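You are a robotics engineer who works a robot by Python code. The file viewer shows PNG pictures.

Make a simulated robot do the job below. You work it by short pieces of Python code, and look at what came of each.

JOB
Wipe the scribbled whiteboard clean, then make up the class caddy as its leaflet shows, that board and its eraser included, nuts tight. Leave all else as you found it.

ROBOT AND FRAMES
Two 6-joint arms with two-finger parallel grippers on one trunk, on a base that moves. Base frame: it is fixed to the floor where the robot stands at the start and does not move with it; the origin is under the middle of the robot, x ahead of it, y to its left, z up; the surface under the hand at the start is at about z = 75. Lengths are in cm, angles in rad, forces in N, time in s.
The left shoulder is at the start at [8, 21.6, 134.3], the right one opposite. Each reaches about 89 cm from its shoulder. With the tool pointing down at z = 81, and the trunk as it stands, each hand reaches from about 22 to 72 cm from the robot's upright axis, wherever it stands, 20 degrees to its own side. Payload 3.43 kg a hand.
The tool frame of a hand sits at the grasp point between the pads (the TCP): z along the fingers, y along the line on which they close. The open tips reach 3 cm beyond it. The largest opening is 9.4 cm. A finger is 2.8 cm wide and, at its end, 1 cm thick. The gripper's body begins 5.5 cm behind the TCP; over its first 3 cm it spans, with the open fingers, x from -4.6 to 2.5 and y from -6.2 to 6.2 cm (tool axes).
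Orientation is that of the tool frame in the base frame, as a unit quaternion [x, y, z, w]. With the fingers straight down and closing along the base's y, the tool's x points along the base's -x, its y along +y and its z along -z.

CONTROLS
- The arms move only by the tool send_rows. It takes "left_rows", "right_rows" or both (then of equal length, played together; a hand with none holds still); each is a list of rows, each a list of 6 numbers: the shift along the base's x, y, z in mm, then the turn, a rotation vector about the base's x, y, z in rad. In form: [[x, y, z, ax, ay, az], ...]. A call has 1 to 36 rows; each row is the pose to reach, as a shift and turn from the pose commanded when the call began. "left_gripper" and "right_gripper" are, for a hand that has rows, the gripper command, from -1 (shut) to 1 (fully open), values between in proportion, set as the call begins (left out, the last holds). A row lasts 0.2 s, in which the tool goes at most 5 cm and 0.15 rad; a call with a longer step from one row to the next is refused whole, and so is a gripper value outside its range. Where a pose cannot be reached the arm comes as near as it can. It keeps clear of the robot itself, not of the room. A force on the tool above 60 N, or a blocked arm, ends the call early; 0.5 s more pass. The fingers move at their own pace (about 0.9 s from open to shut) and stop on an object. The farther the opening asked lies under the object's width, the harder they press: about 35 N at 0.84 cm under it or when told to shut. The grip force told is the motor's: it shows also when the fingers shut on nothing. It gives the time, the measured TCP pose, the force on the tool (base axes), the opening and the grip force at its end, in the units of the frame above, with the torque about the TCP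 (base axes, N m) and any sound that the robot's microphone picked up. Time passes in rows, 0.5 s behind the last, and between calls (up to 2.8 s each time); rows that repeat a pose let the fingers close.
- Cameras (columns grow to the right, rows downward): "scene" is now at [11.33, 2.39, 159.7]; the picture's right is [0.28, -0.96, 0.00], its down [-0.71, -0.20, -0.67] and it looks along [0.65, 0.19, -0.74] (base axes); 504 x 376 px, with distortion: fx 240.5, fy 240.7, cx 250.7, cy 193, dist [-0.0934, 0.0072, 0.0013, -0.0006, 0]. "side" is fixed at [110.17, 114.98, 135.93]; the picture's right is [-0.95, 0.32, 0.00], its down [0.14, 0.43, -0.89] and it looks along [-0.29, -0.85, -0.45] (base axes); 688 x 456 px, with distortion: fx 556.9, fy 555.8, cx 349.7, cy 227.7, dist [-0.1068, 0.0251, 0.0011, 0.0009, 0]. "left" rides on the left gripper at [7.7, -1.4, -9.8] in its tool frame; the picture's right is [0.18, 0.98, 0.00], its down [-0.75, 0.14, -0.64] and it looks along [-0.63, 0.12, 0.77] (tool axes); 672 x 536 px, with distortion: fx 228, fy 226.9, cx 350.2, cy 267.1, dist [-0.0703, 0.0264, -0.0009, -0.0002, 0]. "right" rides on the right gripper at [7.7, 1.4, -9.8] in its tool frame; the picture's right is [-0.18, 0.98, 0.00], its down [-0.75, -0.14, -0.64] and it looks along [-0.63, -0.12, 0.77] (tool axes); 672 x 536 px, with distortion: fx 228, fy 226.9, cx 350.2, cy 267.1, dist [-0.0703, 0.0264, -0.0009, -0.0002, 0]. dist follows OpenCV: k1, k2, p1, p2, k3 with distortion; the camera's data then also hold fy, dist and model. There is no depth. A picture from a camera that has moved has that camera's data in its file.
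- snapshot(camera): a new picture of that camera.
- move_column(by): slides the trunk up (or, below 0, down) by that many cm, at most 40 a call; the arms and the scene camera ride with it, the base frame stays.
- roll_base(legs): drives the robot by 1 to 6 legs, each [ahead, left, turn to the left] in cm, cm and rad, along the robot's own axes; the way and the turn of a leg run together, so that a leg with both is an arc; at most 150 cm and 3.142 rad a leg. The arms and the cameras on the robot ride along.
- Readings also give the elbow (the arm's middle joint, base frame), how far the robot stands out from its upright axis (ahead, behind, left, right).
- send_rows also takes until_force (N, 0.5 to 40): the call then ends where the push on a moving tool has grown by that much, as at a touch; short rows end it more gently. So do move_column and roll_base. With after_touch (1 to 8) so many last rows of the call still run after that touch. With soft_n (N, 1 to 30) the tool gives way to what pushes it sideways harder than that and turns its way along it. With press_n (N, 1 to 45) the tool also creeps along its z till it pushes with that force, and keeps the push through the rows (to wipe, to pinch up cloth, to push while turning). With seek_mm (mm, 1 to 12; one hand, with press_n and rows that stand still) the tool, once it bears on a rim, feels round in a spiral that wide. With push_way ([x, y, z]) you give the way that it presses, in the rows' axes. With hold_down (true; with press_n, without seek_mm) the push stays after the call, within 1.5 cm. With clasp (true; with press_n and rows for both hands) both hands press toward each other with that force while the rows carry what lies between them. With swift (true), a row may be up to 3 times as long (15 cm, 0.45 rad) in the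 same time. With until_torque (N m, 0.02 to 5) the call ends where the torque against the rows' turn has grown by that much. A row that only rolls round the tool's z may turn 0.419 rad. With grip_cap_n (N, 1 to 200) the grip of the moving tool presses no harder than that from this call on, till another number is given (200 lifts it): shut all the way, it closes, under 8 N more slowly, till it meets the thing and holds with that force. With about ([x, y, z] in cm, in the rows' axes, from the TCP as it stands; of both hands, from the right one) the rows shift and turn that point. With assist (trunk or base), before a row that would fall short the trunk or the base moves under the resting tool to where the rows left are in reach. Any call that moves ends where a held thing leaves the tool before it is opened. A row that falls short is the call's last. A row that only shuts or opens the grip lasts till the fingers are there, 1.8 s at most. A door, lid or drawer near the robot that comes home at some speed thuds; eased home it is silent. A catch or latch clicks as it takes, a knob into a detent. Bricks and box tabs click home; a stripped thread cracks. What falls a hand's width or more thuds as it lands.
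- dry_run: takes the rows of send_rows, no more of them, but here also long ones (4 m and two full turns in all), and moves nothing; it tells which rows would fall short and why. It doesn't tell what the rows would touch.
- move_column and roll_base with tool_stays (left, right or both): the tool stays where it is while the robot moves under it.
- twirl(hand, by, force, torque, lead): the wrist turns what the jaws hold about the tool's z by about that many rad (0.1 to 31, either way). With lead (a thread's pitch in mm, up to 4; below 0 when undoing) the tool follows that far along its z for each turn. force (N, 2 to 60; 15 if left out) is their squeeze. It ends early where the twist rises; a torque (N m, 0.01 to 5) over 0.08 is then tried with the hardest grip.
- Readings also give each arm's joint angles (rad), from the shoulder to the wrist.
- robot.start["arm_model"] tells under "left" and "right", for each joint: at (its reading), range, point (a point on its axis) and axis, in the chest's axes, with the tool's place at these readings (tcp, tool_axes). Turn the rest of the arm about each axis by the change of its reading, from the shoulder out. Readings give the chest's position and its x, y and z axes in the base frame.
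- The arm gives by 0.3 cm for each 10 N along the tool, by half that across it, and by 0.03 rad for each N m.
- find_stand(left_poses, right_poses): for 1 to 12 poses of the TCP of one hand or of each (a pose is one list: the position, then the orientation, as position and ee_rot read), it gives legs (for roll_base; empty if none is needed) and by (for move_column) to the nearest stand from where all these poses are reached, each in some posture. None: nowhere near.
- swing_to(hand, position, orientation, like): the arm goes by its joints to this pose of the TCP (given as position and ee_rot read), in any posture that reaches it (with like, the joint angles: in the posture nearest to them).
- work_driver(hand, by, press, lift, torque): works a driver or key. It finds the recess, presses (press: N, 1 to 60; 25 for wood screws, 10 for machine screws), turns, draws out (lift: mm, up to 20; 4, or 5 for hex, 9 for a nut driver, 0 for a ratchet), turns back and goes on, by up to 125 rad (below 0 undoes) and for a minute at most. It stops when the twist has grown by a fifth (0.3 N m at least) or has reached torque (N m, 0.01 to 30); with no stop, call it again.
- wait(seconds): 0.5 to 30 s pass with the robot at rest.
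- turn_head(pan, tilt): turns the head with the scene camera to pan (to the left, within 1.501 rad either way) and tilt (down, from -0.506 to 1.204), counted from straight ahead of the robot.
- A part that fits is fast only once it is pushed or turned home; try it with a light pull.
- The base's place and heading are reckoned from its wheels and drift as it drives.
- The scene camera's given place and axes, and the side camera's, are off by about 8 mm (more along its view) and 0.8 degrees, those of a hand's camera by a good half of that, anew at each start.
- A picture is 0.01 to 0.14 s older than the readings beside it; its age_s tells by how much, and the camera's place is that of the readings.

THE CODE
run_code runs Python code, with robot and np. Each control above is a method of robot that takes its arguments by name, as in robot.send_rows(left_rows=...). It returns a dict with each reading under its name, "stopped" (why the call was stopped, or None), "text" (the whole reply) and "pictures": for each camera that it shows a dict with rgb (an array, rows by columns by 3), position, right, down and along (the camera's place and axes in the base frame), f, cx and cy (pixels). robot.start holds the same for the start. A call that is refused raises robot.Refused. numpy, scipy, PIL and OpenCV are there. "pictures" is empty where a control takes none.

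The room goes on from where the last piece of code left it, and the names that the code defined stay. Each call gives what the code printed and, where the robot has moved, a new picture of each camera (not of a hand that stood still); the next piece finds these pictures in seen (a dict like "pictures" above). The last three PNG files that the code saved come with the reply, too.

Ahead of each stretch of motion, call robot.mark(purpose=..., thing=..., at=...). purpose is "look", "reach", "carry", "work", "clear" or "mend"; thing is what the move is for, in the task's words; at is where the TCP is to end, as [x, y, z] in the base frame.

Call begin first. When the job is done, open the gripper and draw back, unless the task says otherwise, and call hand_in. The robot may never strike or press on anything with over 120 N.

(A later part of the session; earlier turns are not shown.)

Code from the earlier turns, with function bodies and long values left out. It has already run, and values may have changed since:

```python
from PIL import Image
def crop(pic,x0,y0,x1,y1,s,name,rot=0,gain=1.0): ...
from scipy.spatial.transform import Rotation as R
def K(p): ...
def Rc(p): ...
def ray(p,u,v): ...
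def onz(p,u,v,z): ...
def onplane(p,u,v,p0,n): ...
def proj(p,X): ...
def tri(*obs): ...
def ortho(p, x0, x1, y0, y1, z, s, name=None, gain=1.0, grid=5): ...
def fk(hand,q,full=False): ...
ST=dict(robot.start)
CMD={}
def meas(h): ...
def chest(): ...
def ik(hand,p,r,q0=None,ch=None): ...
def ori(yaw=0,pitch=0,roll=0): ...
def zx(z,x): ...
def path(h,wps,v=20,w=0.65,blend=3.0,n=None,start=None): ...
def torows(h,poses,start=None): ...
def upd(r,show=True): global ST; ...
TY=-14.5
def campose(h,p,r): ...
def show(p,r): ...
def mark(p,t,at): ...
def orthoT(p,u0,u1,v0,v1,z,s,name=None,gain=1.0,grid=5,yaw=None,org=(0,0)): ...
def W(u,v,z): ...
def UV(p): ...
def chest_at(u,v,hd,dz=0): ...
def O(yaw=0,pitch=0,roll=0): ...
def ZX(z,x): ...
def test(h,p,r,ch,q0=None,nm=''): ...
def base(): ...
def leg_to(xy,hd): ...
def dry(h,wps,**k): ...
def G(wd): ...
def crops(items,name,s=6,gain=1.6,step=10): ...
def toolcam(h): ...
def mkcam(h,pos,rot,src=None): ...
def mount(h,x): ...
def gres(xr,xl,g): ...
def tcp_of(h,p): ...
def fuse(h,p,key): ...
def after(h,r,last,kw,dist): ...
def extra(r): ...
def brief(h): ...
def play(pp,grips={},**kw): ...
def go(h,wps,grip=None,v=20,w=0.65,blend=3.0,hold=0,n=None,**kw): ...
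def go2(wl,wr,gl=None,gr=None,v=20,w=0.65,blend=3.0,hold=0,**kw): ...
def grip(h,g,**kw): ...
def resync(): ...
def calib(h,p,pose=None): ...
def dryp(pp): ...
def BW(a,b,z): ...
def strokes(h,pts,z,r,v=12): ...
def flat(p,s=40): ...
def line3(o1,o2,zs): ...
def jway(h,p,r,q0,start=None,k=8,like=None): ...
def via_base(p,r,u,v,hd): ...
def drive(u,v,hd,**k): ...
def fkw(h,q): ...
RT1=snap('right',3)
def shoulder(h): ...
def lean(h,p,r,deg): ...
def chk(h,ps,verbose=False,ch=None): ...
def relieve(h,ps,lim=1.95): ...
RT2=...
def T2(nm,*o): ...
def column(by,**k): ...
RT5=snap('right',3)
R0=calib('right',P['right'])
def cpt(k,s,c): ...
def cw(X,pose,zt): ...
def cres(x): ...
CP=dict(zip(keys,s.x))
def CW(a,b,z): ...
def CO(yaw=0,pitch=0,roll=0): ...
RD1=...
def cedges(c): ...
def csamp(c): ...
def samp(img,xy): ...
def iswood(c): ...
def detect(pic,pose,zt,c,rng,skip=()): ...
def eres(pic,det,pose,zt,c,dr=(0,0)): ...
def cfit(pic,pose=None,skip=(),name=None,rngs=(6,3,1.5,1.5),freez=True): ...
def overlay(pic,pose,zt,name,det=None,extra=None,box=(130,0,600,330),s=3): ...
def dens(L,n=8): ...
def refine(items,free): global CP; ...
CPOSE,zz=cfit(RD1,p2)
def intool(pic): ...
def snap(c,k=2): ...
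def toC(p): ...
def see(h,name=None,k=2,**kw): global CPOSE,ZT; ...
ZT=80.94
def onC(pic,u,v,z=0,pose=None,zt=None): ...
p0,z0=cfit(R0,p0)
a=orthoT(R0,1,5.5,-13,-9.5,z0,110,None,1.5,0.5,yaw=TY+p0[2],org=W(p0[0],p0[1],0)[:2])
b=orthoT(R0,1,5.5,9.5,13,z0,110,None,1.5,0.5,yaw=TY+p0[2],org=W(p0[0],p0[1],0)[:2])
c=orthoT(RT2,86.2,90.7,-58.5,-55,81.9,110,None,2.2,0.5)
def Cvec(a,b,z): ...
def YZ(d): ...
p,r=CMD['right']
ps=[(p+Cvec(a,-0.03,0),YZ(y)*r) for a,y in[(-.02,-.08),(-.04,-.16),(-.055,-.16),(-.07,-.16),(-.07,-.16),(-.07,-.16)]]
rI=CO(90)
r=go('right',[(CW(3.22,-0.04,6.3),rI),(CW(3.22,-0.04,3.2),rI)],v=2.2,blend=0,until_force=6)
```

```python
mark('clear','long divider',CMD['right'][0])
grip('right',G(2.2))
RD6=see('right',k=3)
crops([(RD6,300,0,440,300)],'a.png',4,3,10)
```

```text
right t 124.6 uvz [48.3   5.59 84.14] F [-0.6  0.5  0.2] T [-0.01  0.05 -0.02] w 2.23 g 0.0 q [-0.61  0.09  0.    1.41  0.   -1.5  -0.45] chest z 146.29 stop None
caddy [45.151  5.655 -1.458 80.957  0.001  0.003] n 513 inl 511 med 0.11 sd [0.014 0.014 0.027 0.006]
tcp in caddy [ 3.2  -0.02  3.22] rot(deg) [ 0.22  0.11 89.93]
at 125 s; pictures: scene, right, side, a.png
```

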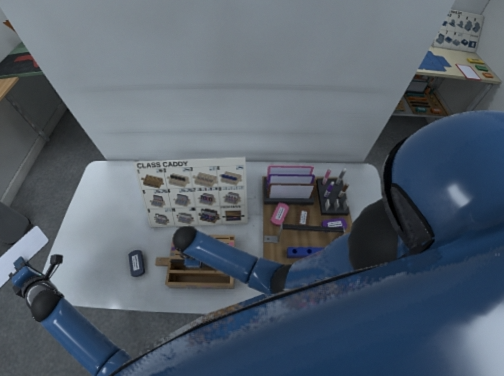

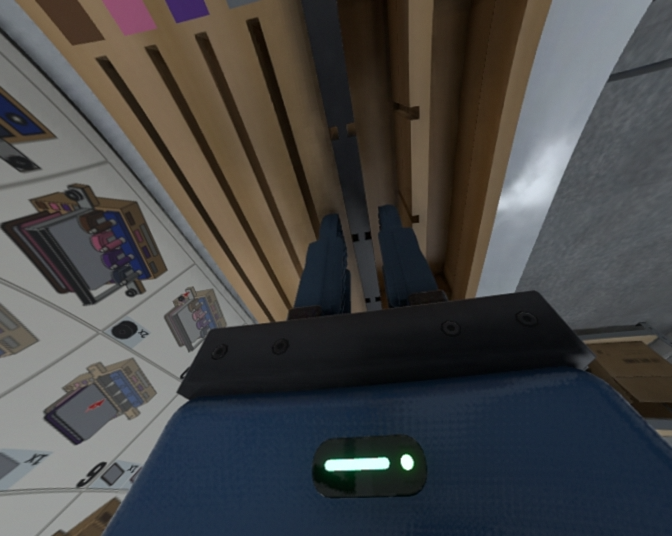

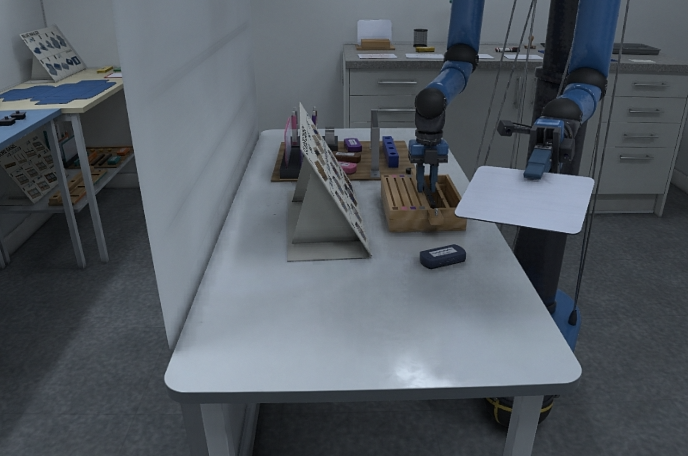

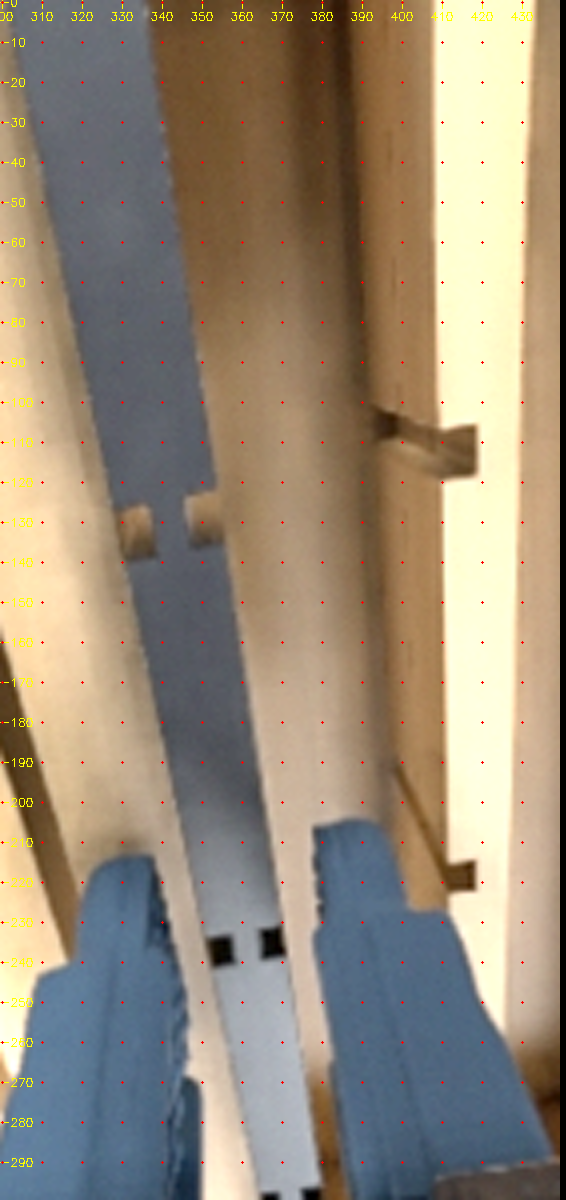

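```python
for z in(0.4,0.7,1.0,1.2): print(z,[onC(RD6,*x,z)[:2].round(2).tolist() for x in[(337.6,132.3),(346.5,129.8),(357.5,236.8),(365,235.3),(369.5,300.5)]])
# floor: where the middle notch's vertical edge ends
for x in[(393,105),(398,191)]:
    print([onC(RD6,*x,z).round(2).tolist() for z in(-4.8,-5.0,-5.2,-5.4)])
```

```text
0.4 [[3.46, -5.56], [3.03, -5.59], [3.47, 0.39], [2.99, 0.37], [3.47, 6.48]]
0.7 [[3.44, -5.61], [3.02, -5.63], [3.45, 0.2], [2.98, 0.18], [3.45, 6.14]]
1.0 [[3.42, -5.65], [3.01, -5.67], [3.43, 0.01], [2.97, -0.01], [3.43, 5.8]]
1.2 [[3.41, -5.68], [3.0, -5.7], [3.42, -0.11], [2.97, -0.13], [3.42, 5.57]]
[[0.0, -5.74, -4.8], [-0.03, -5.72, -5.0], [-0.06, -5.71, -5.2], [-0.09, -5.69, -5.4]]
[[0.01, 0.04, -4.8], [-0.02, 0.12, -5.0], [-0.05, 0.21, -5.2], [-0.08, 0.29, -5.4]]
at 125 s; pictures: none, as the robot has not moved
```

```python
crops([(RT1,0,0,460,180)],'a.png',3.3,2.0,20)
crops([(RT5,480,0,672,300),(RT2,520,0,672,340)],'b.png',3.6,2.0,20)
```

```text
at 125 s; pictures: a.png, b.png
```

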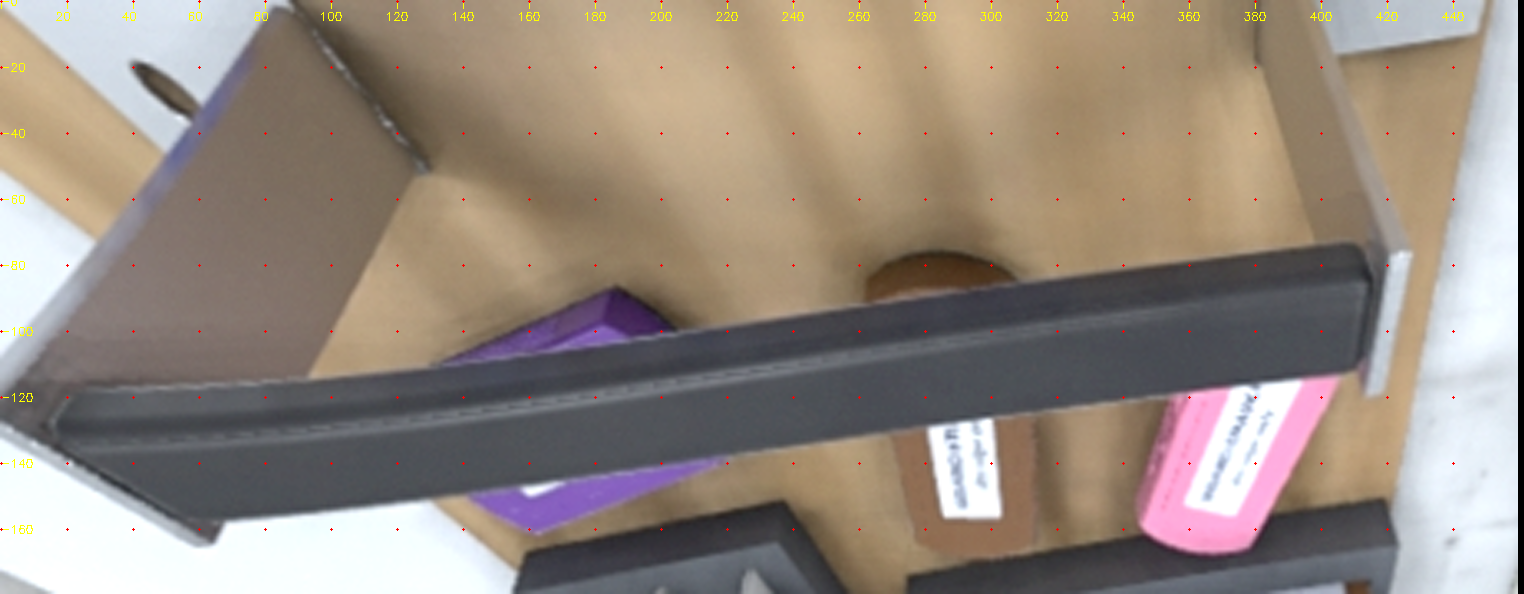

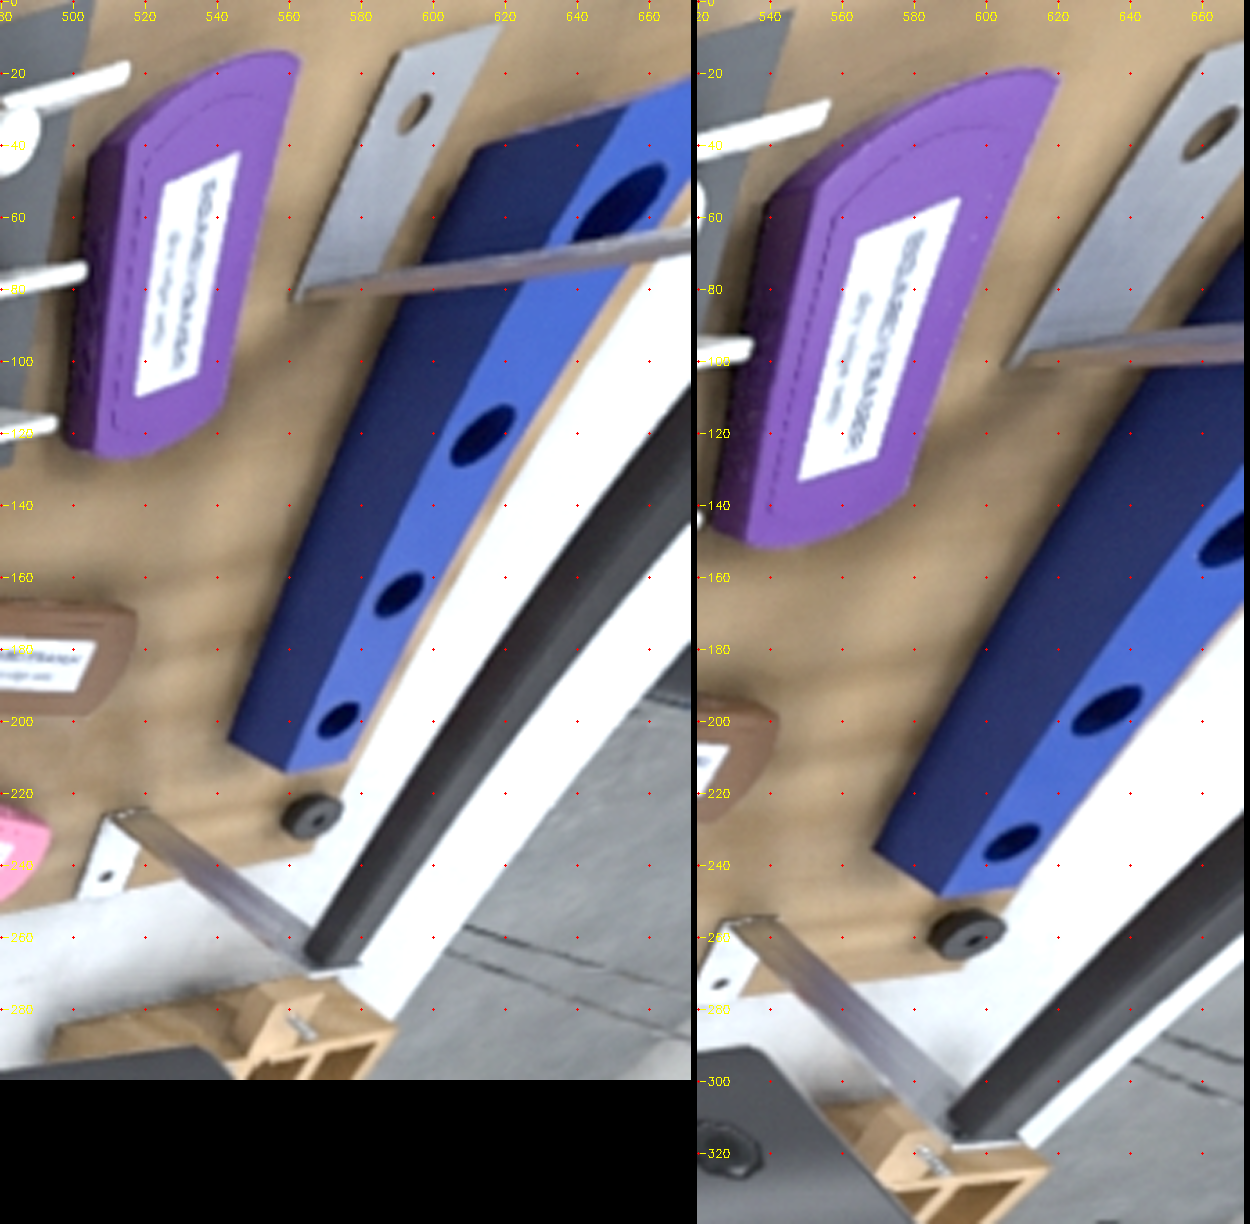

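```python
T2('hL top near',(RT1,426,76),(RT5,580,267.5),(RT2,609,316.5)); T2('hL top far',(RT1,418.5,118.5),(RT5,566,270),(RT2,591.5,318.5))
T2('hR foot inner far',(RT1,130,52),(RT5,562,83),(RT2,606,101)); T2('hole R',(RT1,50,27),(RT5,595,31),(RT2,662,36.5))
print('hR top far',UV(onz(RT1,62,165,89.6)))
T2('hole L',(RT5,509,243),(RT2,526.5,273)); print(UV(onz(RT5,509,243,76.15)),UV(onz(RT5,595,31,76.15)))
T2('nutL',(RT5,568,227.3),(RT2,596.5,261))
for z in(79.0,79.4,79.8): print('rack',z,[UV(onz(RT5,*x,z))[:2].round(2).tolist() for x in[(573.7,199.7),(590.5,165),(613.7,120.7),(560,214.5),(576.5,211)]],'foot',UV(onz(RT5,543.3,205,75.85)).round(2),UV(onz(RT5,611.5,41,75.85)).round(2))
T2('pinkE label',(RT1,375.5,156),(RT5,470,240))
for nm,z in(('e',78.1),):
    print('purple label',[UV(onz(RT5,*x,z))[:2].round(2).tolist() for x in[(525.7,51),(546,42),(534.5,104.5),(517.5,109.5)]])
    print('brown label',[UV(onz(RT1,*x,z))[:2].round(2).tolist() for x in[(285,156.5),(303,156.5)]],[UV(onz(RT5,*x,z))[:2].round(2).tolist() for x in[(506,178),(500,192)]])
```

```text
hL top near [ 57.41 -24.4   89.78] [0.21 0.15 0.07]
hL top far [ 59.65 -24.56  89.85] [0.22 0.17 0.05]
hR foot inner far [ 57.98 -47.1   76.11] [0.15 0.14 0.13]
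hole R [ 56.25 -51.24  76.11] [0.08 0.08 0.07]
hR top far [ 57.967 -47.481  89.6  ]
hole L [ 58.7  -20.28  75.9 ] [0. 0.]
[ 58.915 -20.499  76.15 ] [ 56.188 -51.229  76.15 ]
nutL [ 47.95 -22.16  77.27] [0.04 0.04]
rack 79.0 [[51.35, -29.7], [51.22, -35.51], [51.08, -41.32], [52.77, -27.16], [49.77, -27.1]] foot [ 53.71 -27.86  75.85] [ 53.36 -49.74  75.85]
rack 79.4 [[51.8, -29.98], [51.67, -35.72], [51.54, -41.46], [53.21, -27.47], [50.24, -27.41]] foot [ 53.71 -27.86  75.85] [ 53.36 -49.74  75.85]
rack 79.8 [[52.26, -30.26], [52.13, -35.93], [52.0, -41.6], [53.65, -27.78], [50.72, -27.73]] foot [ 53.71 -27.86  75.85] [ 53.36 -49.74  75.85]
pinkE label [ 70.35 -26.67  80.44] [0.38 0.38]
purple label [[65.3, -51.63], [63.16, -51.86], [62.41, -45.82], [64.65, -45.73]]
brown label [[70.03, -37.68], [70.6, -35.47]] [[64.2, -36.2], [64.75, -33.94]]
at 125 s; pictures: none, as the robot has not moved
```

```python
def fly(h,wps,grip=None,v=22,w=0.7,blend=4,lim=1.95,run=True):
    ps=relieve(h,path(h,wps,v,w,blend),lim)
    if not dryp({h:ps}): raise RuntimeError('not in reach')
    if run: return play({h:ps},{h:grip})
rS=O(-1.8,15)
SD_=[(72.1,-46.49),(71.9,-50.43),(71.76,-54.39)]
def sd_pose(u,v,dz=0): return W(u,v,80.7+dz)-rS.apply([0,0,3])
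mark('reach','short divider 1',sd_pose(*SD_[0]))
fly('right',[(CMD['right'][0]+[0,0,7],CMD['right'][1]),(W(57,-15,97),O(45,5)),(W(69.5,-43,96),rS),(sd_pose(*SD_[0],4.5),rS)],grip=G(1.8))
RS1=snap('right',3)
crops([(RS1,220,90,460,290)],'a.png',5,1.6,10)
```

```text
dry 19 every row is in reach
right t 128.8 uvz [ 71.35 -46.56  88.14] F [ 0.  -0.1  0.5] T [-0.01 -0.    0.02] w 1.86 g 0.1 q [ 0.96  0.1   0.    1.5   0.12 -1.37 -0.45] chest z 146.29 stop None
at 129 s; pictures: scene, right, side, a.png
```

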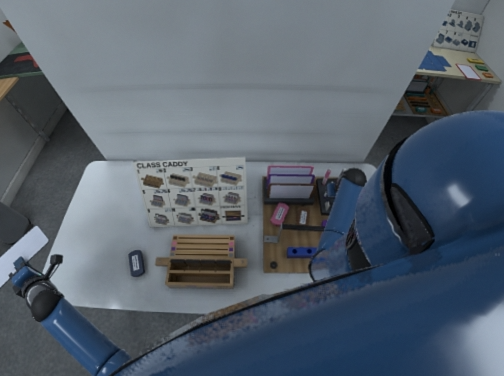

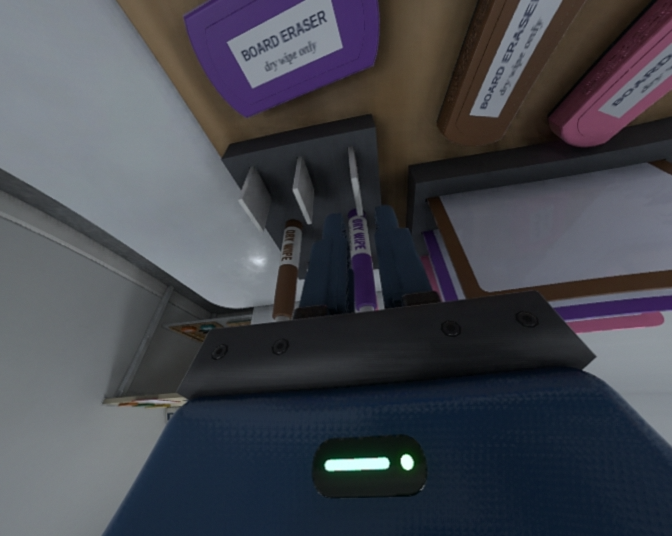

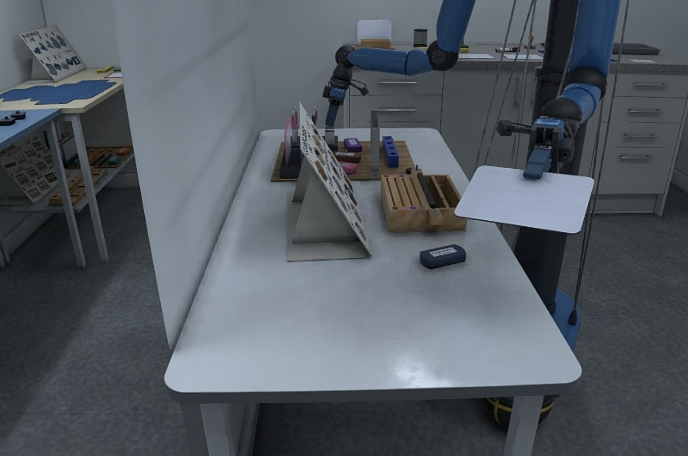

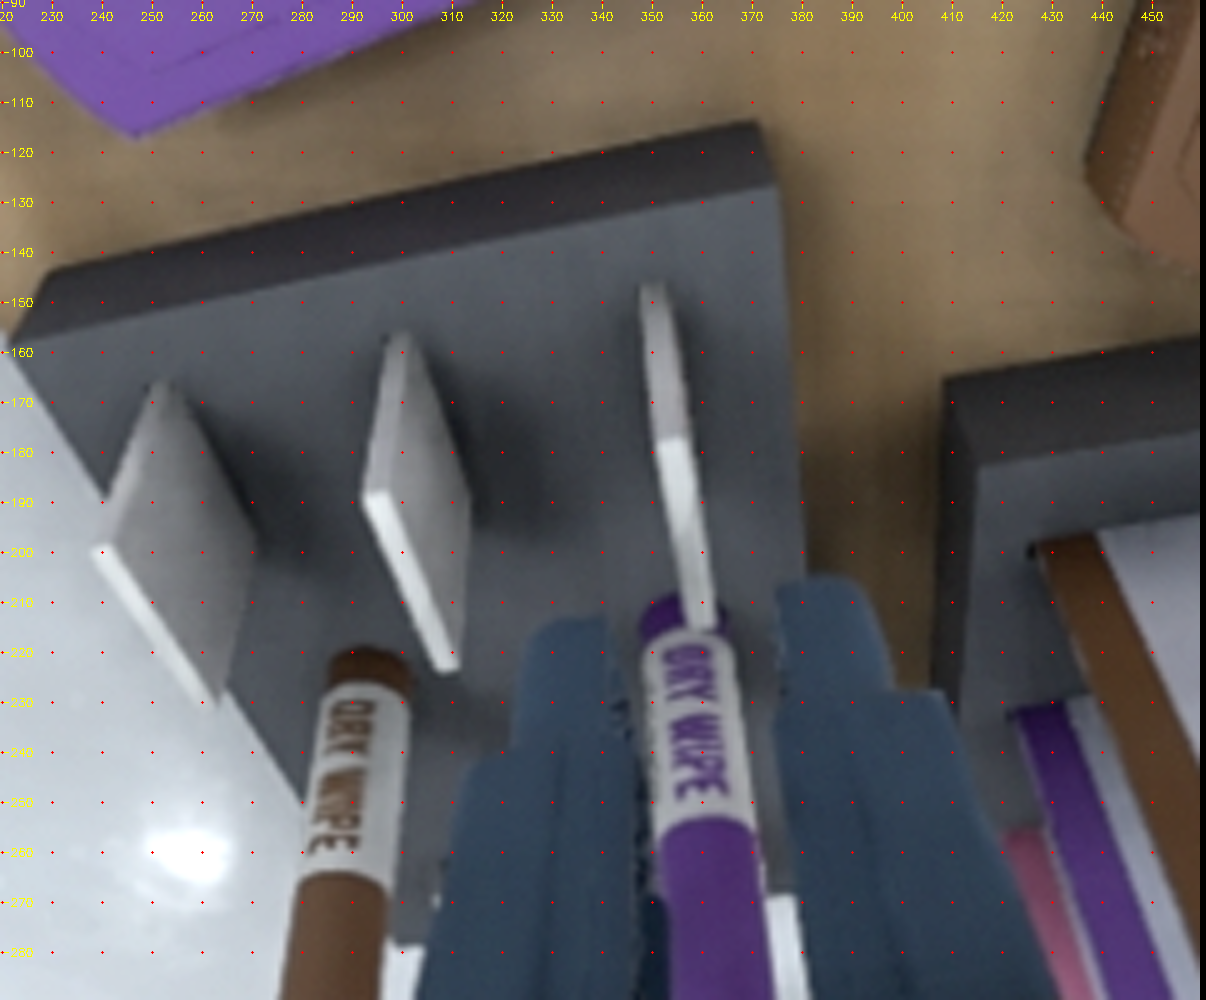

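```python
T2('d1 near',(RT2,520.3,143.7),(RS1,354,177.3)); T2('d1 far',(RT2,488,149.3),(RS1,360.5,215.3))
T2('d2 near',(RT2,534.7,96.3),(RS1,294.7,188.2)); T2('d2 far',(RT2,496.8,103.3),(RS1,309.2,223.7))
T2('d3 near',(RT2,555.7,30.5),(RS1,240.2,199)); T2('d3 far',(RT2,510,43),(RS1,261,231.3))
for z in(82.0,82.25): print([UV(onz(RS1,*x,z))[:2].round(2).tolist() for x in[(351.3,177.5),(356.7,177),(360.5,215.3),(294.7,188.2),(309.2,223.7),(240.2,199),(261,231.3)]])
print([UV(onz(RS1,*x,78.25))[:2].round(2).tolist() for x in[(350.3,146),(299.7,156.5),(252,166)]],UV(CMD['right'][0]))
```

```text
d1 near [ 70.4  -46.46  82.24] [0.03 0.03]
d1 far [ 73.67 -46.54  82.29] [0.01 0.01]
d2 near [ 70.24 -50.4   82.31] [0.02 0.02]
d2 far [ 73.54 -50.53  82.29] [0. 0.]
d3 near [ 70.14 -54.36  82.27] [0.05 0.05]
d3 far [ 73.36 -54.5   82.26] [0. 0.]
[[70.54, -46.61], [70.59, -46.26], [73.93, -46.55], [70.44, -50.48], [73.79, -50.64], [70.32, -54.49], [73.59, -54.68]]
[[70.38, -46.6], [70.43, -46.25], [73.7, -46.54], [70.28, -50.4], [73.57, -50.55], [70.16, -54.32], [73.37, -54.51]]
[[70.33, -46.42], [70.24, -50.37], [70.07, -54.28]] [ 71.357 -46.503  88.137]
at 129 s; pictures: none, as the robot has not moved
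```

```python
SD_=[(72.04,-46.5),(71.9,-50.46),(71.76,-54.42)]
go('right',[(sd_pose(*SD_[0]),rS)],v=7)
RS2=snap('right',2)
if np.linalg.norm(ST['right_wrist_force'])<3: grip('right',-1)
RS3=snap('right',2)
crops([(RS2,310,130,410,290),(RS3,310,130,410,290)],'a.png',6,1.8,10)
```

```text
right t 130.2 uvz [ 71.29 -46.44  83.81] F [ 0.2 -0.9 -0.8] T [-0.    0.01  0.02] w 1.86 g 0.1 q [ 0.96  0.12  0.    1.34  0.11 -1.22 -0.45] chest z 146.29 stop None
right t 131.0 uvz [ 71.26 -46.43  83.78] F [ 0.7 -0.1  1. ] T [ 0.01 -0.02 -0.01] w 0.3 g 34.9 q [ 0.96  0.12  0.    1.34  0.11 -1.22 -0.45] chest z 146.29 stop None
at 131 s; pictures: scene, right, side, a.png
```

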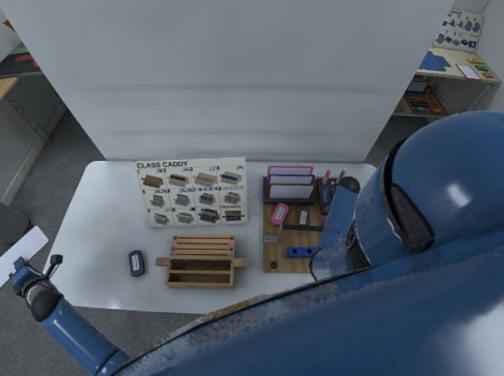

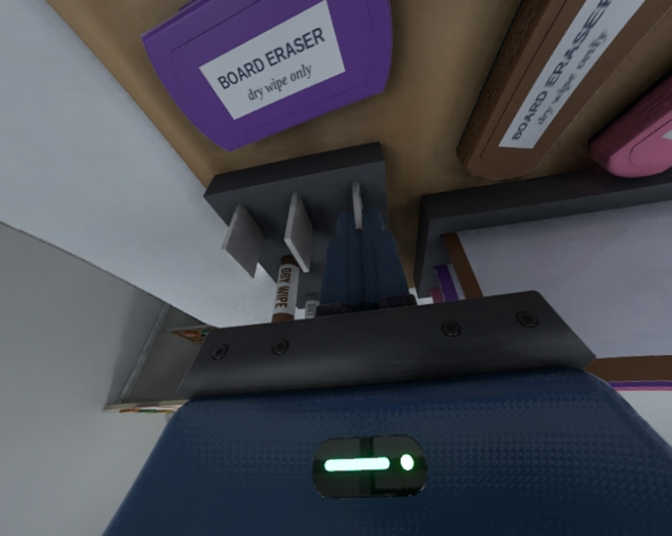

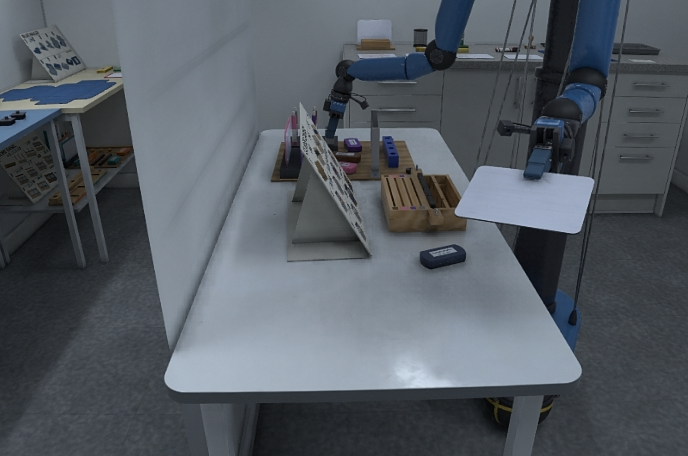

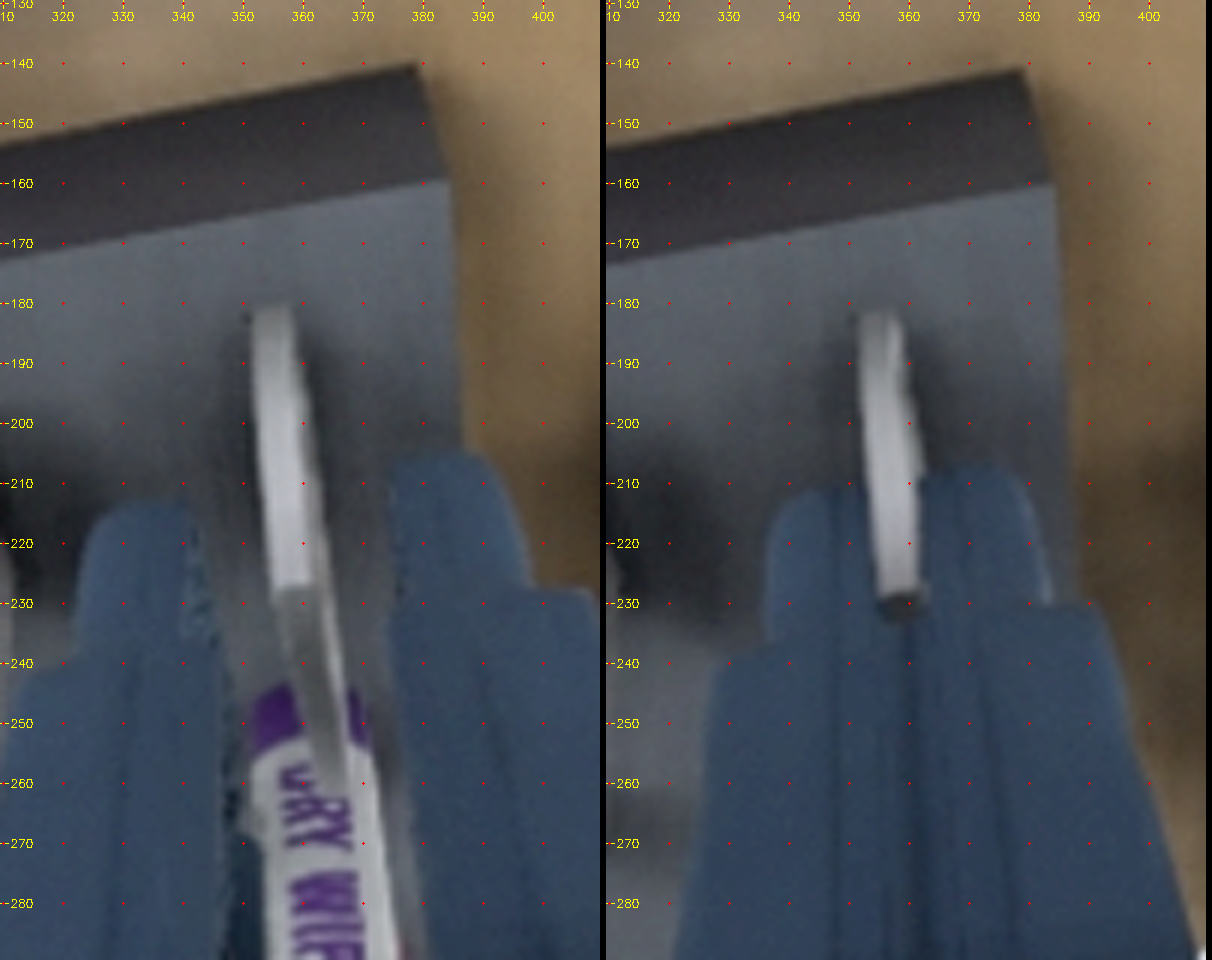

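```python
print(UV(CMD['right'][0]),UV(RS2['tcp'][0]))
T2('near top',(RS1,354,177.3),(RS2,358.3,227.3)); print(UV(onz(RS2,358.3,227.3,82.27)),UV(onz(RS3,358.8,228.3,82.27)),UV(onz(RS2,354.8,180.5,78.25)),UV(onz(RS3,355,181.3,78.25)))
rP=CO(0,15)
def sd_place(b,z,da=0): return CW(1.305+da,b,z)-rP.apply([0,0,3])   # z: height of the fingertips' middle
mark('carry','short divider 1',sd_place(5.69,0.6))
p=CMD['right'][0]
ps=path('right',[(p+[0,0,3.5],rS)],v=8)
ps=ps[:-1]+path('right',[(W(70.5,-45,99.5),rS),(W(57,-15,99),rP),(sd_place(5.69,10),rP),(sd_place(5.69,7.2),rP)],v=22,blend=3,start=ps[-2])
ps=relieve('right',ps)
if dryp({'right':ps}):
    play({'right':ps})
    RS4=see('right','a.png',skip=('mb',))
    crops([(RS4,300,90,420,260)],'b.png',7,1.8,10)
```

```text
[ 71.288 -46.45   83.66 ] [ 71.288 -46.461  83.65 ]
near top [ 70.43 -46.45  82.21] [0.02 0.02]
[ 70.364 -46.466  82.27 ] [ 70.454 -46.444  82.27 ] [ 70.246 -46.39   78.25 ] [ 70.312 -46.38   78.25 ]
dry 24 every row is in reach
right t 136.2 uvz [45.68 11.17 91.05] F [-0.5 -0.9 -0.1] T [0.01 0.04 0.01] w 0.3 g 34.8 q [-0.85  0.15  0.    1.53 -0.26 -1.62  1.35] chest z 146.29 stop None
caddy [45.314  5.675 -1.371 81.056  0.002  0.   ] n 698 inl 694 med 0.09 sd [0.012 0.024 0.039 0.019]
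tcp in caddy [0.25 5.66 9.93] rot(deg) [ -0.01 -15.    -0.28]
at 136 s; pictures: scene, right, side, a.png, b.png
```

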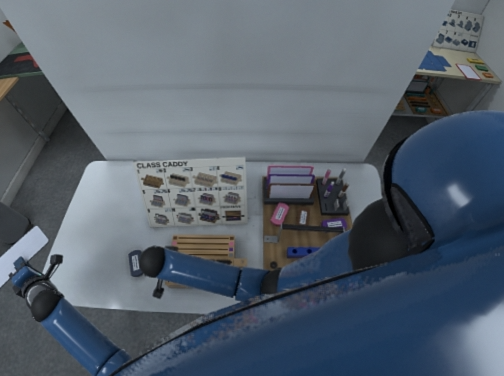

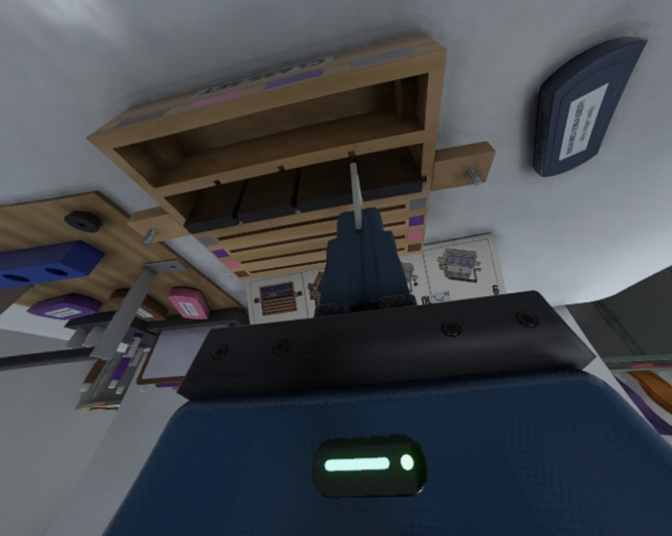

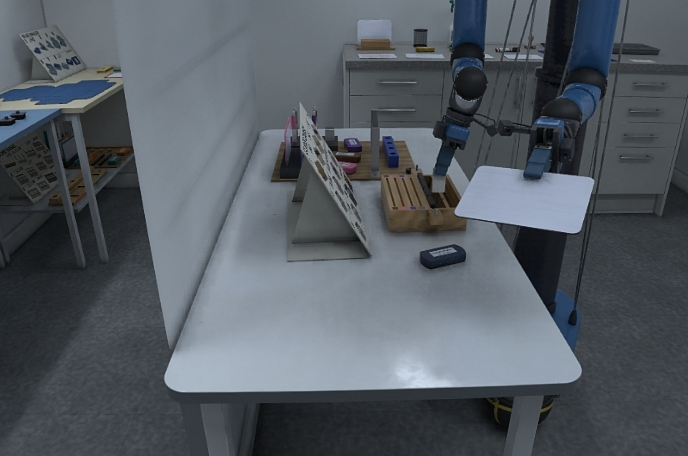

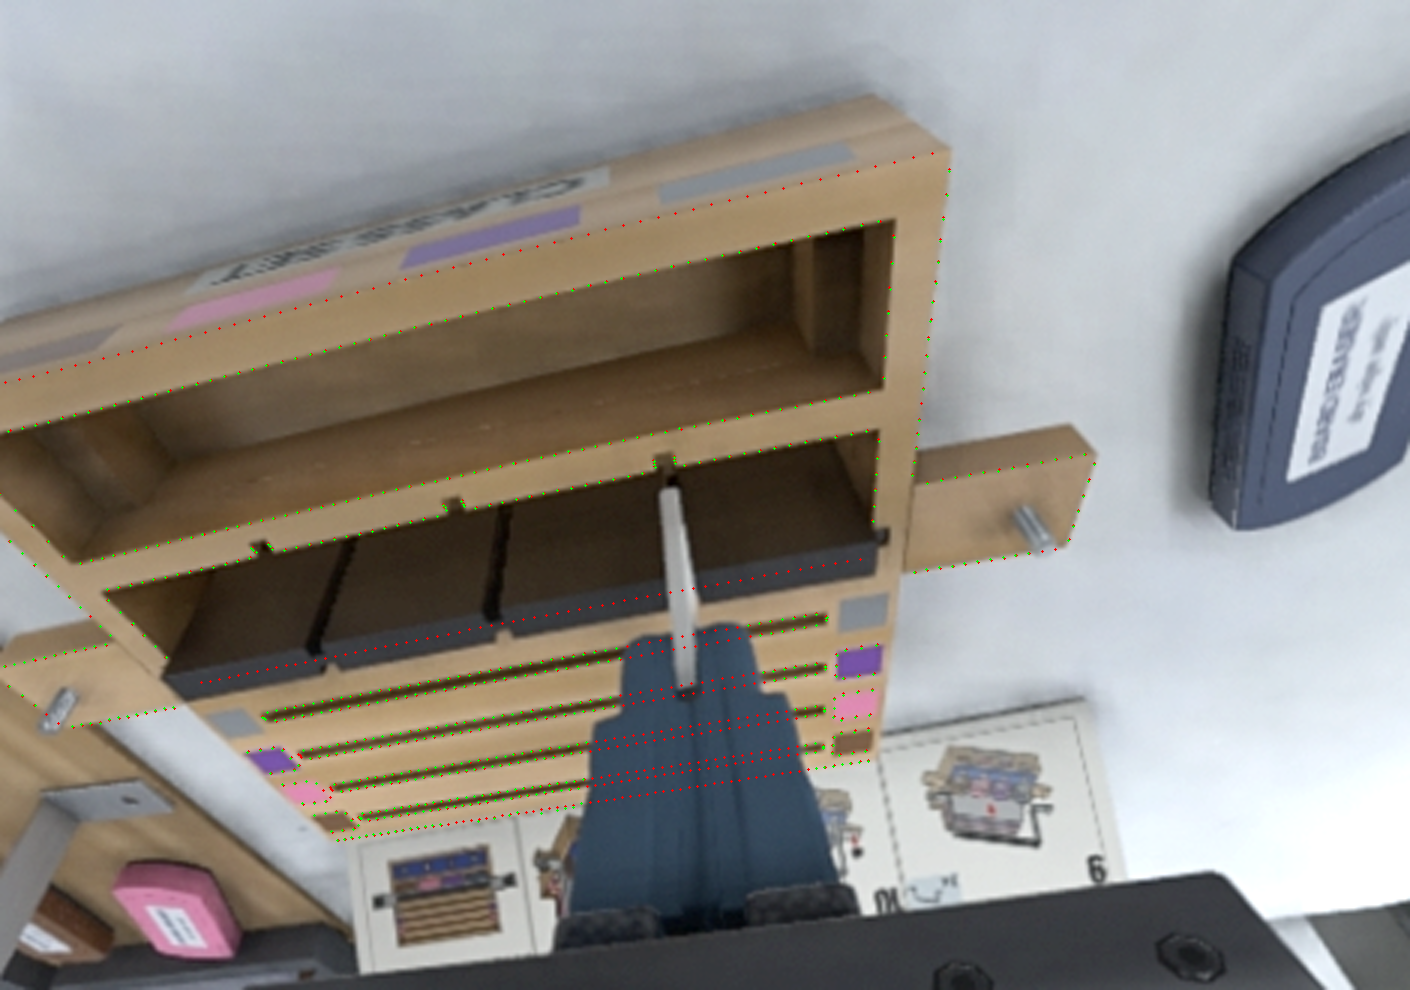

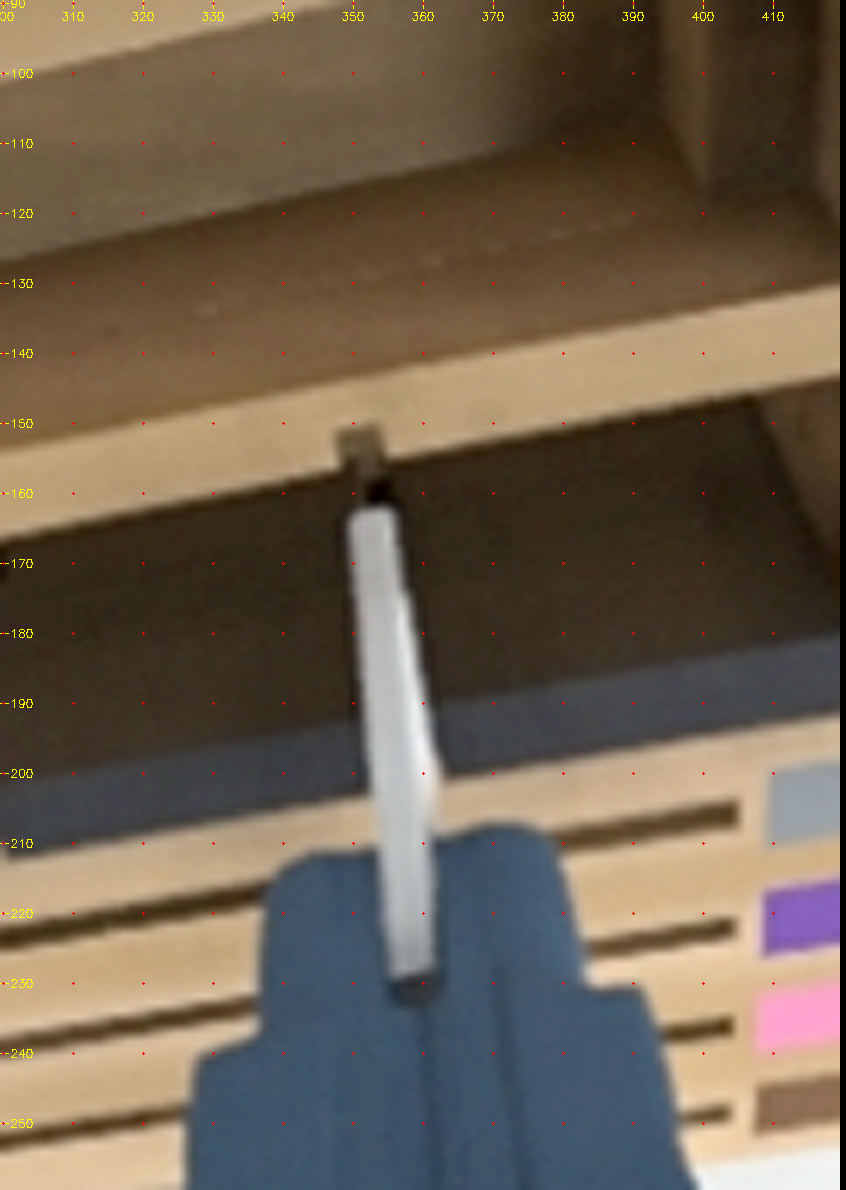

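```python
def rayC(pic,u,v):
    o,d=ray(pic,u,v); return toC(o),toC(o+d)-toC(o)
def atz(pic,u,v,z): o,d=rayC(pic,u,v); return o+d*(z-o[2])/d[2]
tz=toC(RS4['tcp'][0])[2]
for top in(tz-1.38,tz-1.48):
    print('top',atz(RS4,358.3,229,top).round(2))
    for H in(5.9,6.0,6.1,6.3): print(H,atz(RS4,352.8,162.2,top-H).round(2),atz(RS4,362.3,200,top-H).round(2))
print('notch',atz(RS4,350.5,150.7,0),'grooves',atz(RS4,294.3,205.5,1.05),atz(RS4,235,216.5,1.05))
crops([(RS4,340,150,375,240),(RS4,220,195,310,225)],'a.png',12,2.0,5)
```

```text
top [-0.55  5.62  8.55]
5.9 [-0.96  5.78  2.65] [2.3  5.99 2.65]
6.0 [-0.9   5.78  2.55] [2.38 5.99 2.55]
6.1 [-0.85  5.78  2.45] [2.46 5.99 2.45]
6.3 [-0.73  5.77  2.25] [2.62 5.99 2.25]
top [-0.45  5.62  8.45]
5.9 [-0.9   5.78  2.55] [2.38 5.99 2.55]
6.0 [-0.85  5.78  2.45] [2.46 5.99 2.45]
6.1 [-0.79  5.77  2.35] [2.54 5.99 2.35]
6.3 [-0.68  5.77  2.15] [2.69 5.98 2.15]
notch [-0.415  5.689  0.   ] grooves [2.834 0.071 1.05 ] [ 2.764 -5.578  1.05 ]
at 136 s; pictures: a.png
```

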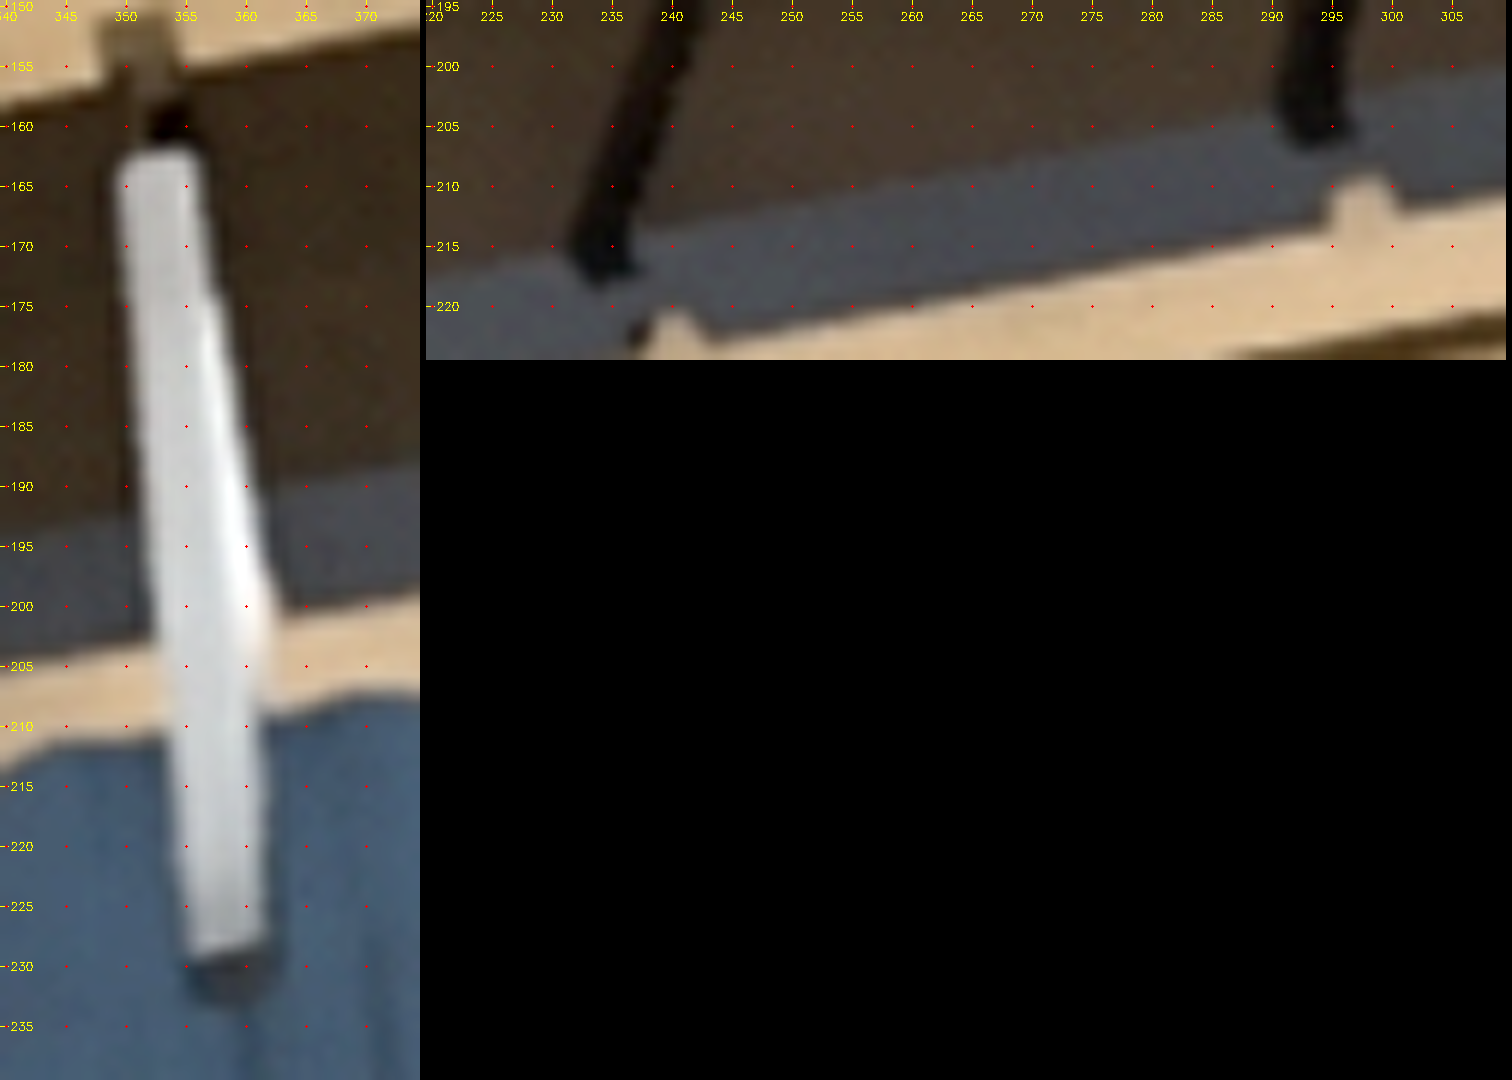

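```python
SD3=snap('side',6)
crops([(SD3,422,160,458,205)],'a.png',24,1.5,5)
# side camera offset from the caddy's corners
print(proj(SD3,[CW(CP['of'],CP['Lo'],0),CW(CP['ob'],CP['Lo'],0),CW(CP['of'],CP['Lo'],-6),CW(CP['of'],-CP['Lo'],0),CW(CP['ob'],-CP['Lo'],0)]))
for H,a0 in((6,-.85),(6.4,-.64)): print(H,proj(SD3,[CW(-.5,5.65,8.5),CW(a0,5.75,8.5-H),CW(a0+3.3,5.75,8.5-H+(a0+.5)/H*3.3),CW(2.8,5.65,8.5+(a0+.5)/H*3.3)]).round(2).tolist())
print(proj(SD3,[CW(-.5,5.65,8.5),CW(-.5,5.65,2.5)]))
```

```text
[[467.704 201.174]
 [389.622 202.594]
 [465.444 223.245]
 [447.237 166.206]
 [379.862 167.165]]
6 [[445.78, 159.34], [445.47, 182.02], [432.43, 182.93], [432.5, 160.24]]
6.4 [[445.78, 159.34], [444.52, 183.5], [431.53, 183.97], [432.53, 159.78]]
[[445.775 159.342]
 [444.012 181.889]]
at 136 s; pictures: a.png
```

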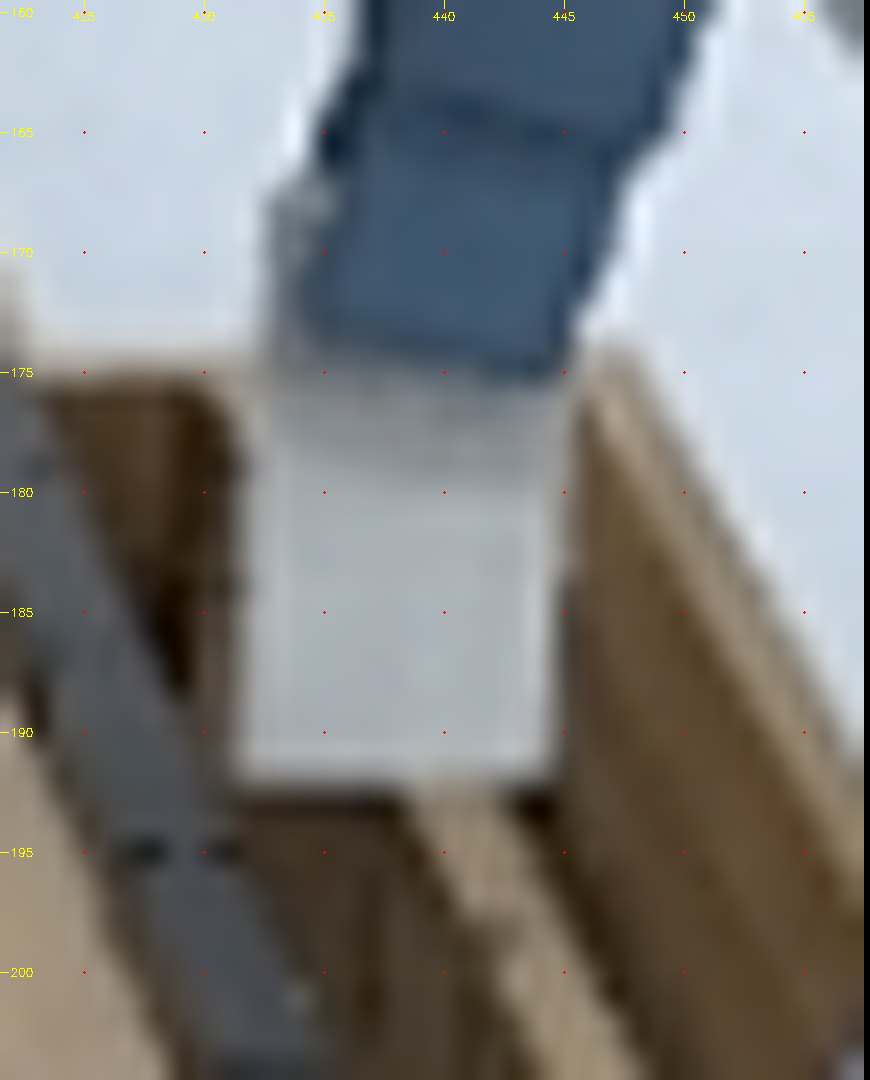

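```python
def CR(ra=0,rb=0,rz=0): 
    Y=R.from_euler('z',TY+CPOSE[2],degrees=True); return Y*R.from_euler('xyz',[ra,rb,rz],degrees=True)
def hold_frame(pic,pc,rc):
    "part frame (origin pc in caddy coordinates, rotation rc=CR(..)) as seen from the tool"
    t,r=pic['tcp']; return r.inv().apply(CW(*pc)-t),r.inv()*rc
def tool_for(hf,pc,rc=None):
    rc=CR() if rc is None else rc; r=rc*hf[1].inv(); return CW(*pc)-r.apply(hf[0]),r
HF=hold_frame(RS4,[-0.63,5.77,2.1],CR(1.3,1.2,0.7)); print(HF[0],np.degrees((HF[1].inv()*CO(0,15).inv()*CR()).as_rotvec()))
def lowtip(p,r): return min(toC(p+r.apply([x,0,3]))[2] for x in(-1.35,1.35))
tg=lambda z:tool_for(HF,[-0.36,5.70,z],CR(0,0,0.8))
print(lowtip(*tg(-3.8)))
mark('work','short divider 1 into its grooves',tg(-3.8)[0])
go('right',[tg(1.5)],v=5)
RS5=see('right',skip=('mb',))
t,r=RS5['tcp']; print('part',toC(t+r.apply(HF[0])))
r=go('right',[tg(1.3),tg(-3.8)],v=2.2,blend=0,until_force=4)
t,r=meas('right'); print('part',toC(t+r.apply(HF[0])))
```

```text
[2.877 0.056 7.341] [-0.91  -1.211 -0.911]
0.7951349906639678
right t 136.9 uvz [45.85 11.38 90.46] F [ 0.6  0.2 -0.8] T [-0.03 -0.01 -0.01] w 0.3 g 35.0 q [-0.86  0.17  0.    1.48 -0.28 -1.62  1.35] chest z 146.29 stop None
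caddy [45.318  5.587 -1.399 80.983  0.001 -0.001] n 703 inl 692 med 0.1 sd [0.012 0.023 0.038 0.019]
tcp in caddy [0.37 5.88 9.42] rot(deg) [ -1.5  -15.86  -0.08]
part [-0.388  5.794  1.572]
right t 140.4 uvz [45.86 11.17 84.99] F [-0.7 -1.   0.5] T [-0.04  0.03 -0.01] w 0.3 g 35.0 q [-0.86  0.18  0.    1.3  -0.29 -1.44  1.4 ] chest z 146.29 stop None
part [-0.277  5.493 -3.847]
at 140 s; pictures: scene, right, side
```

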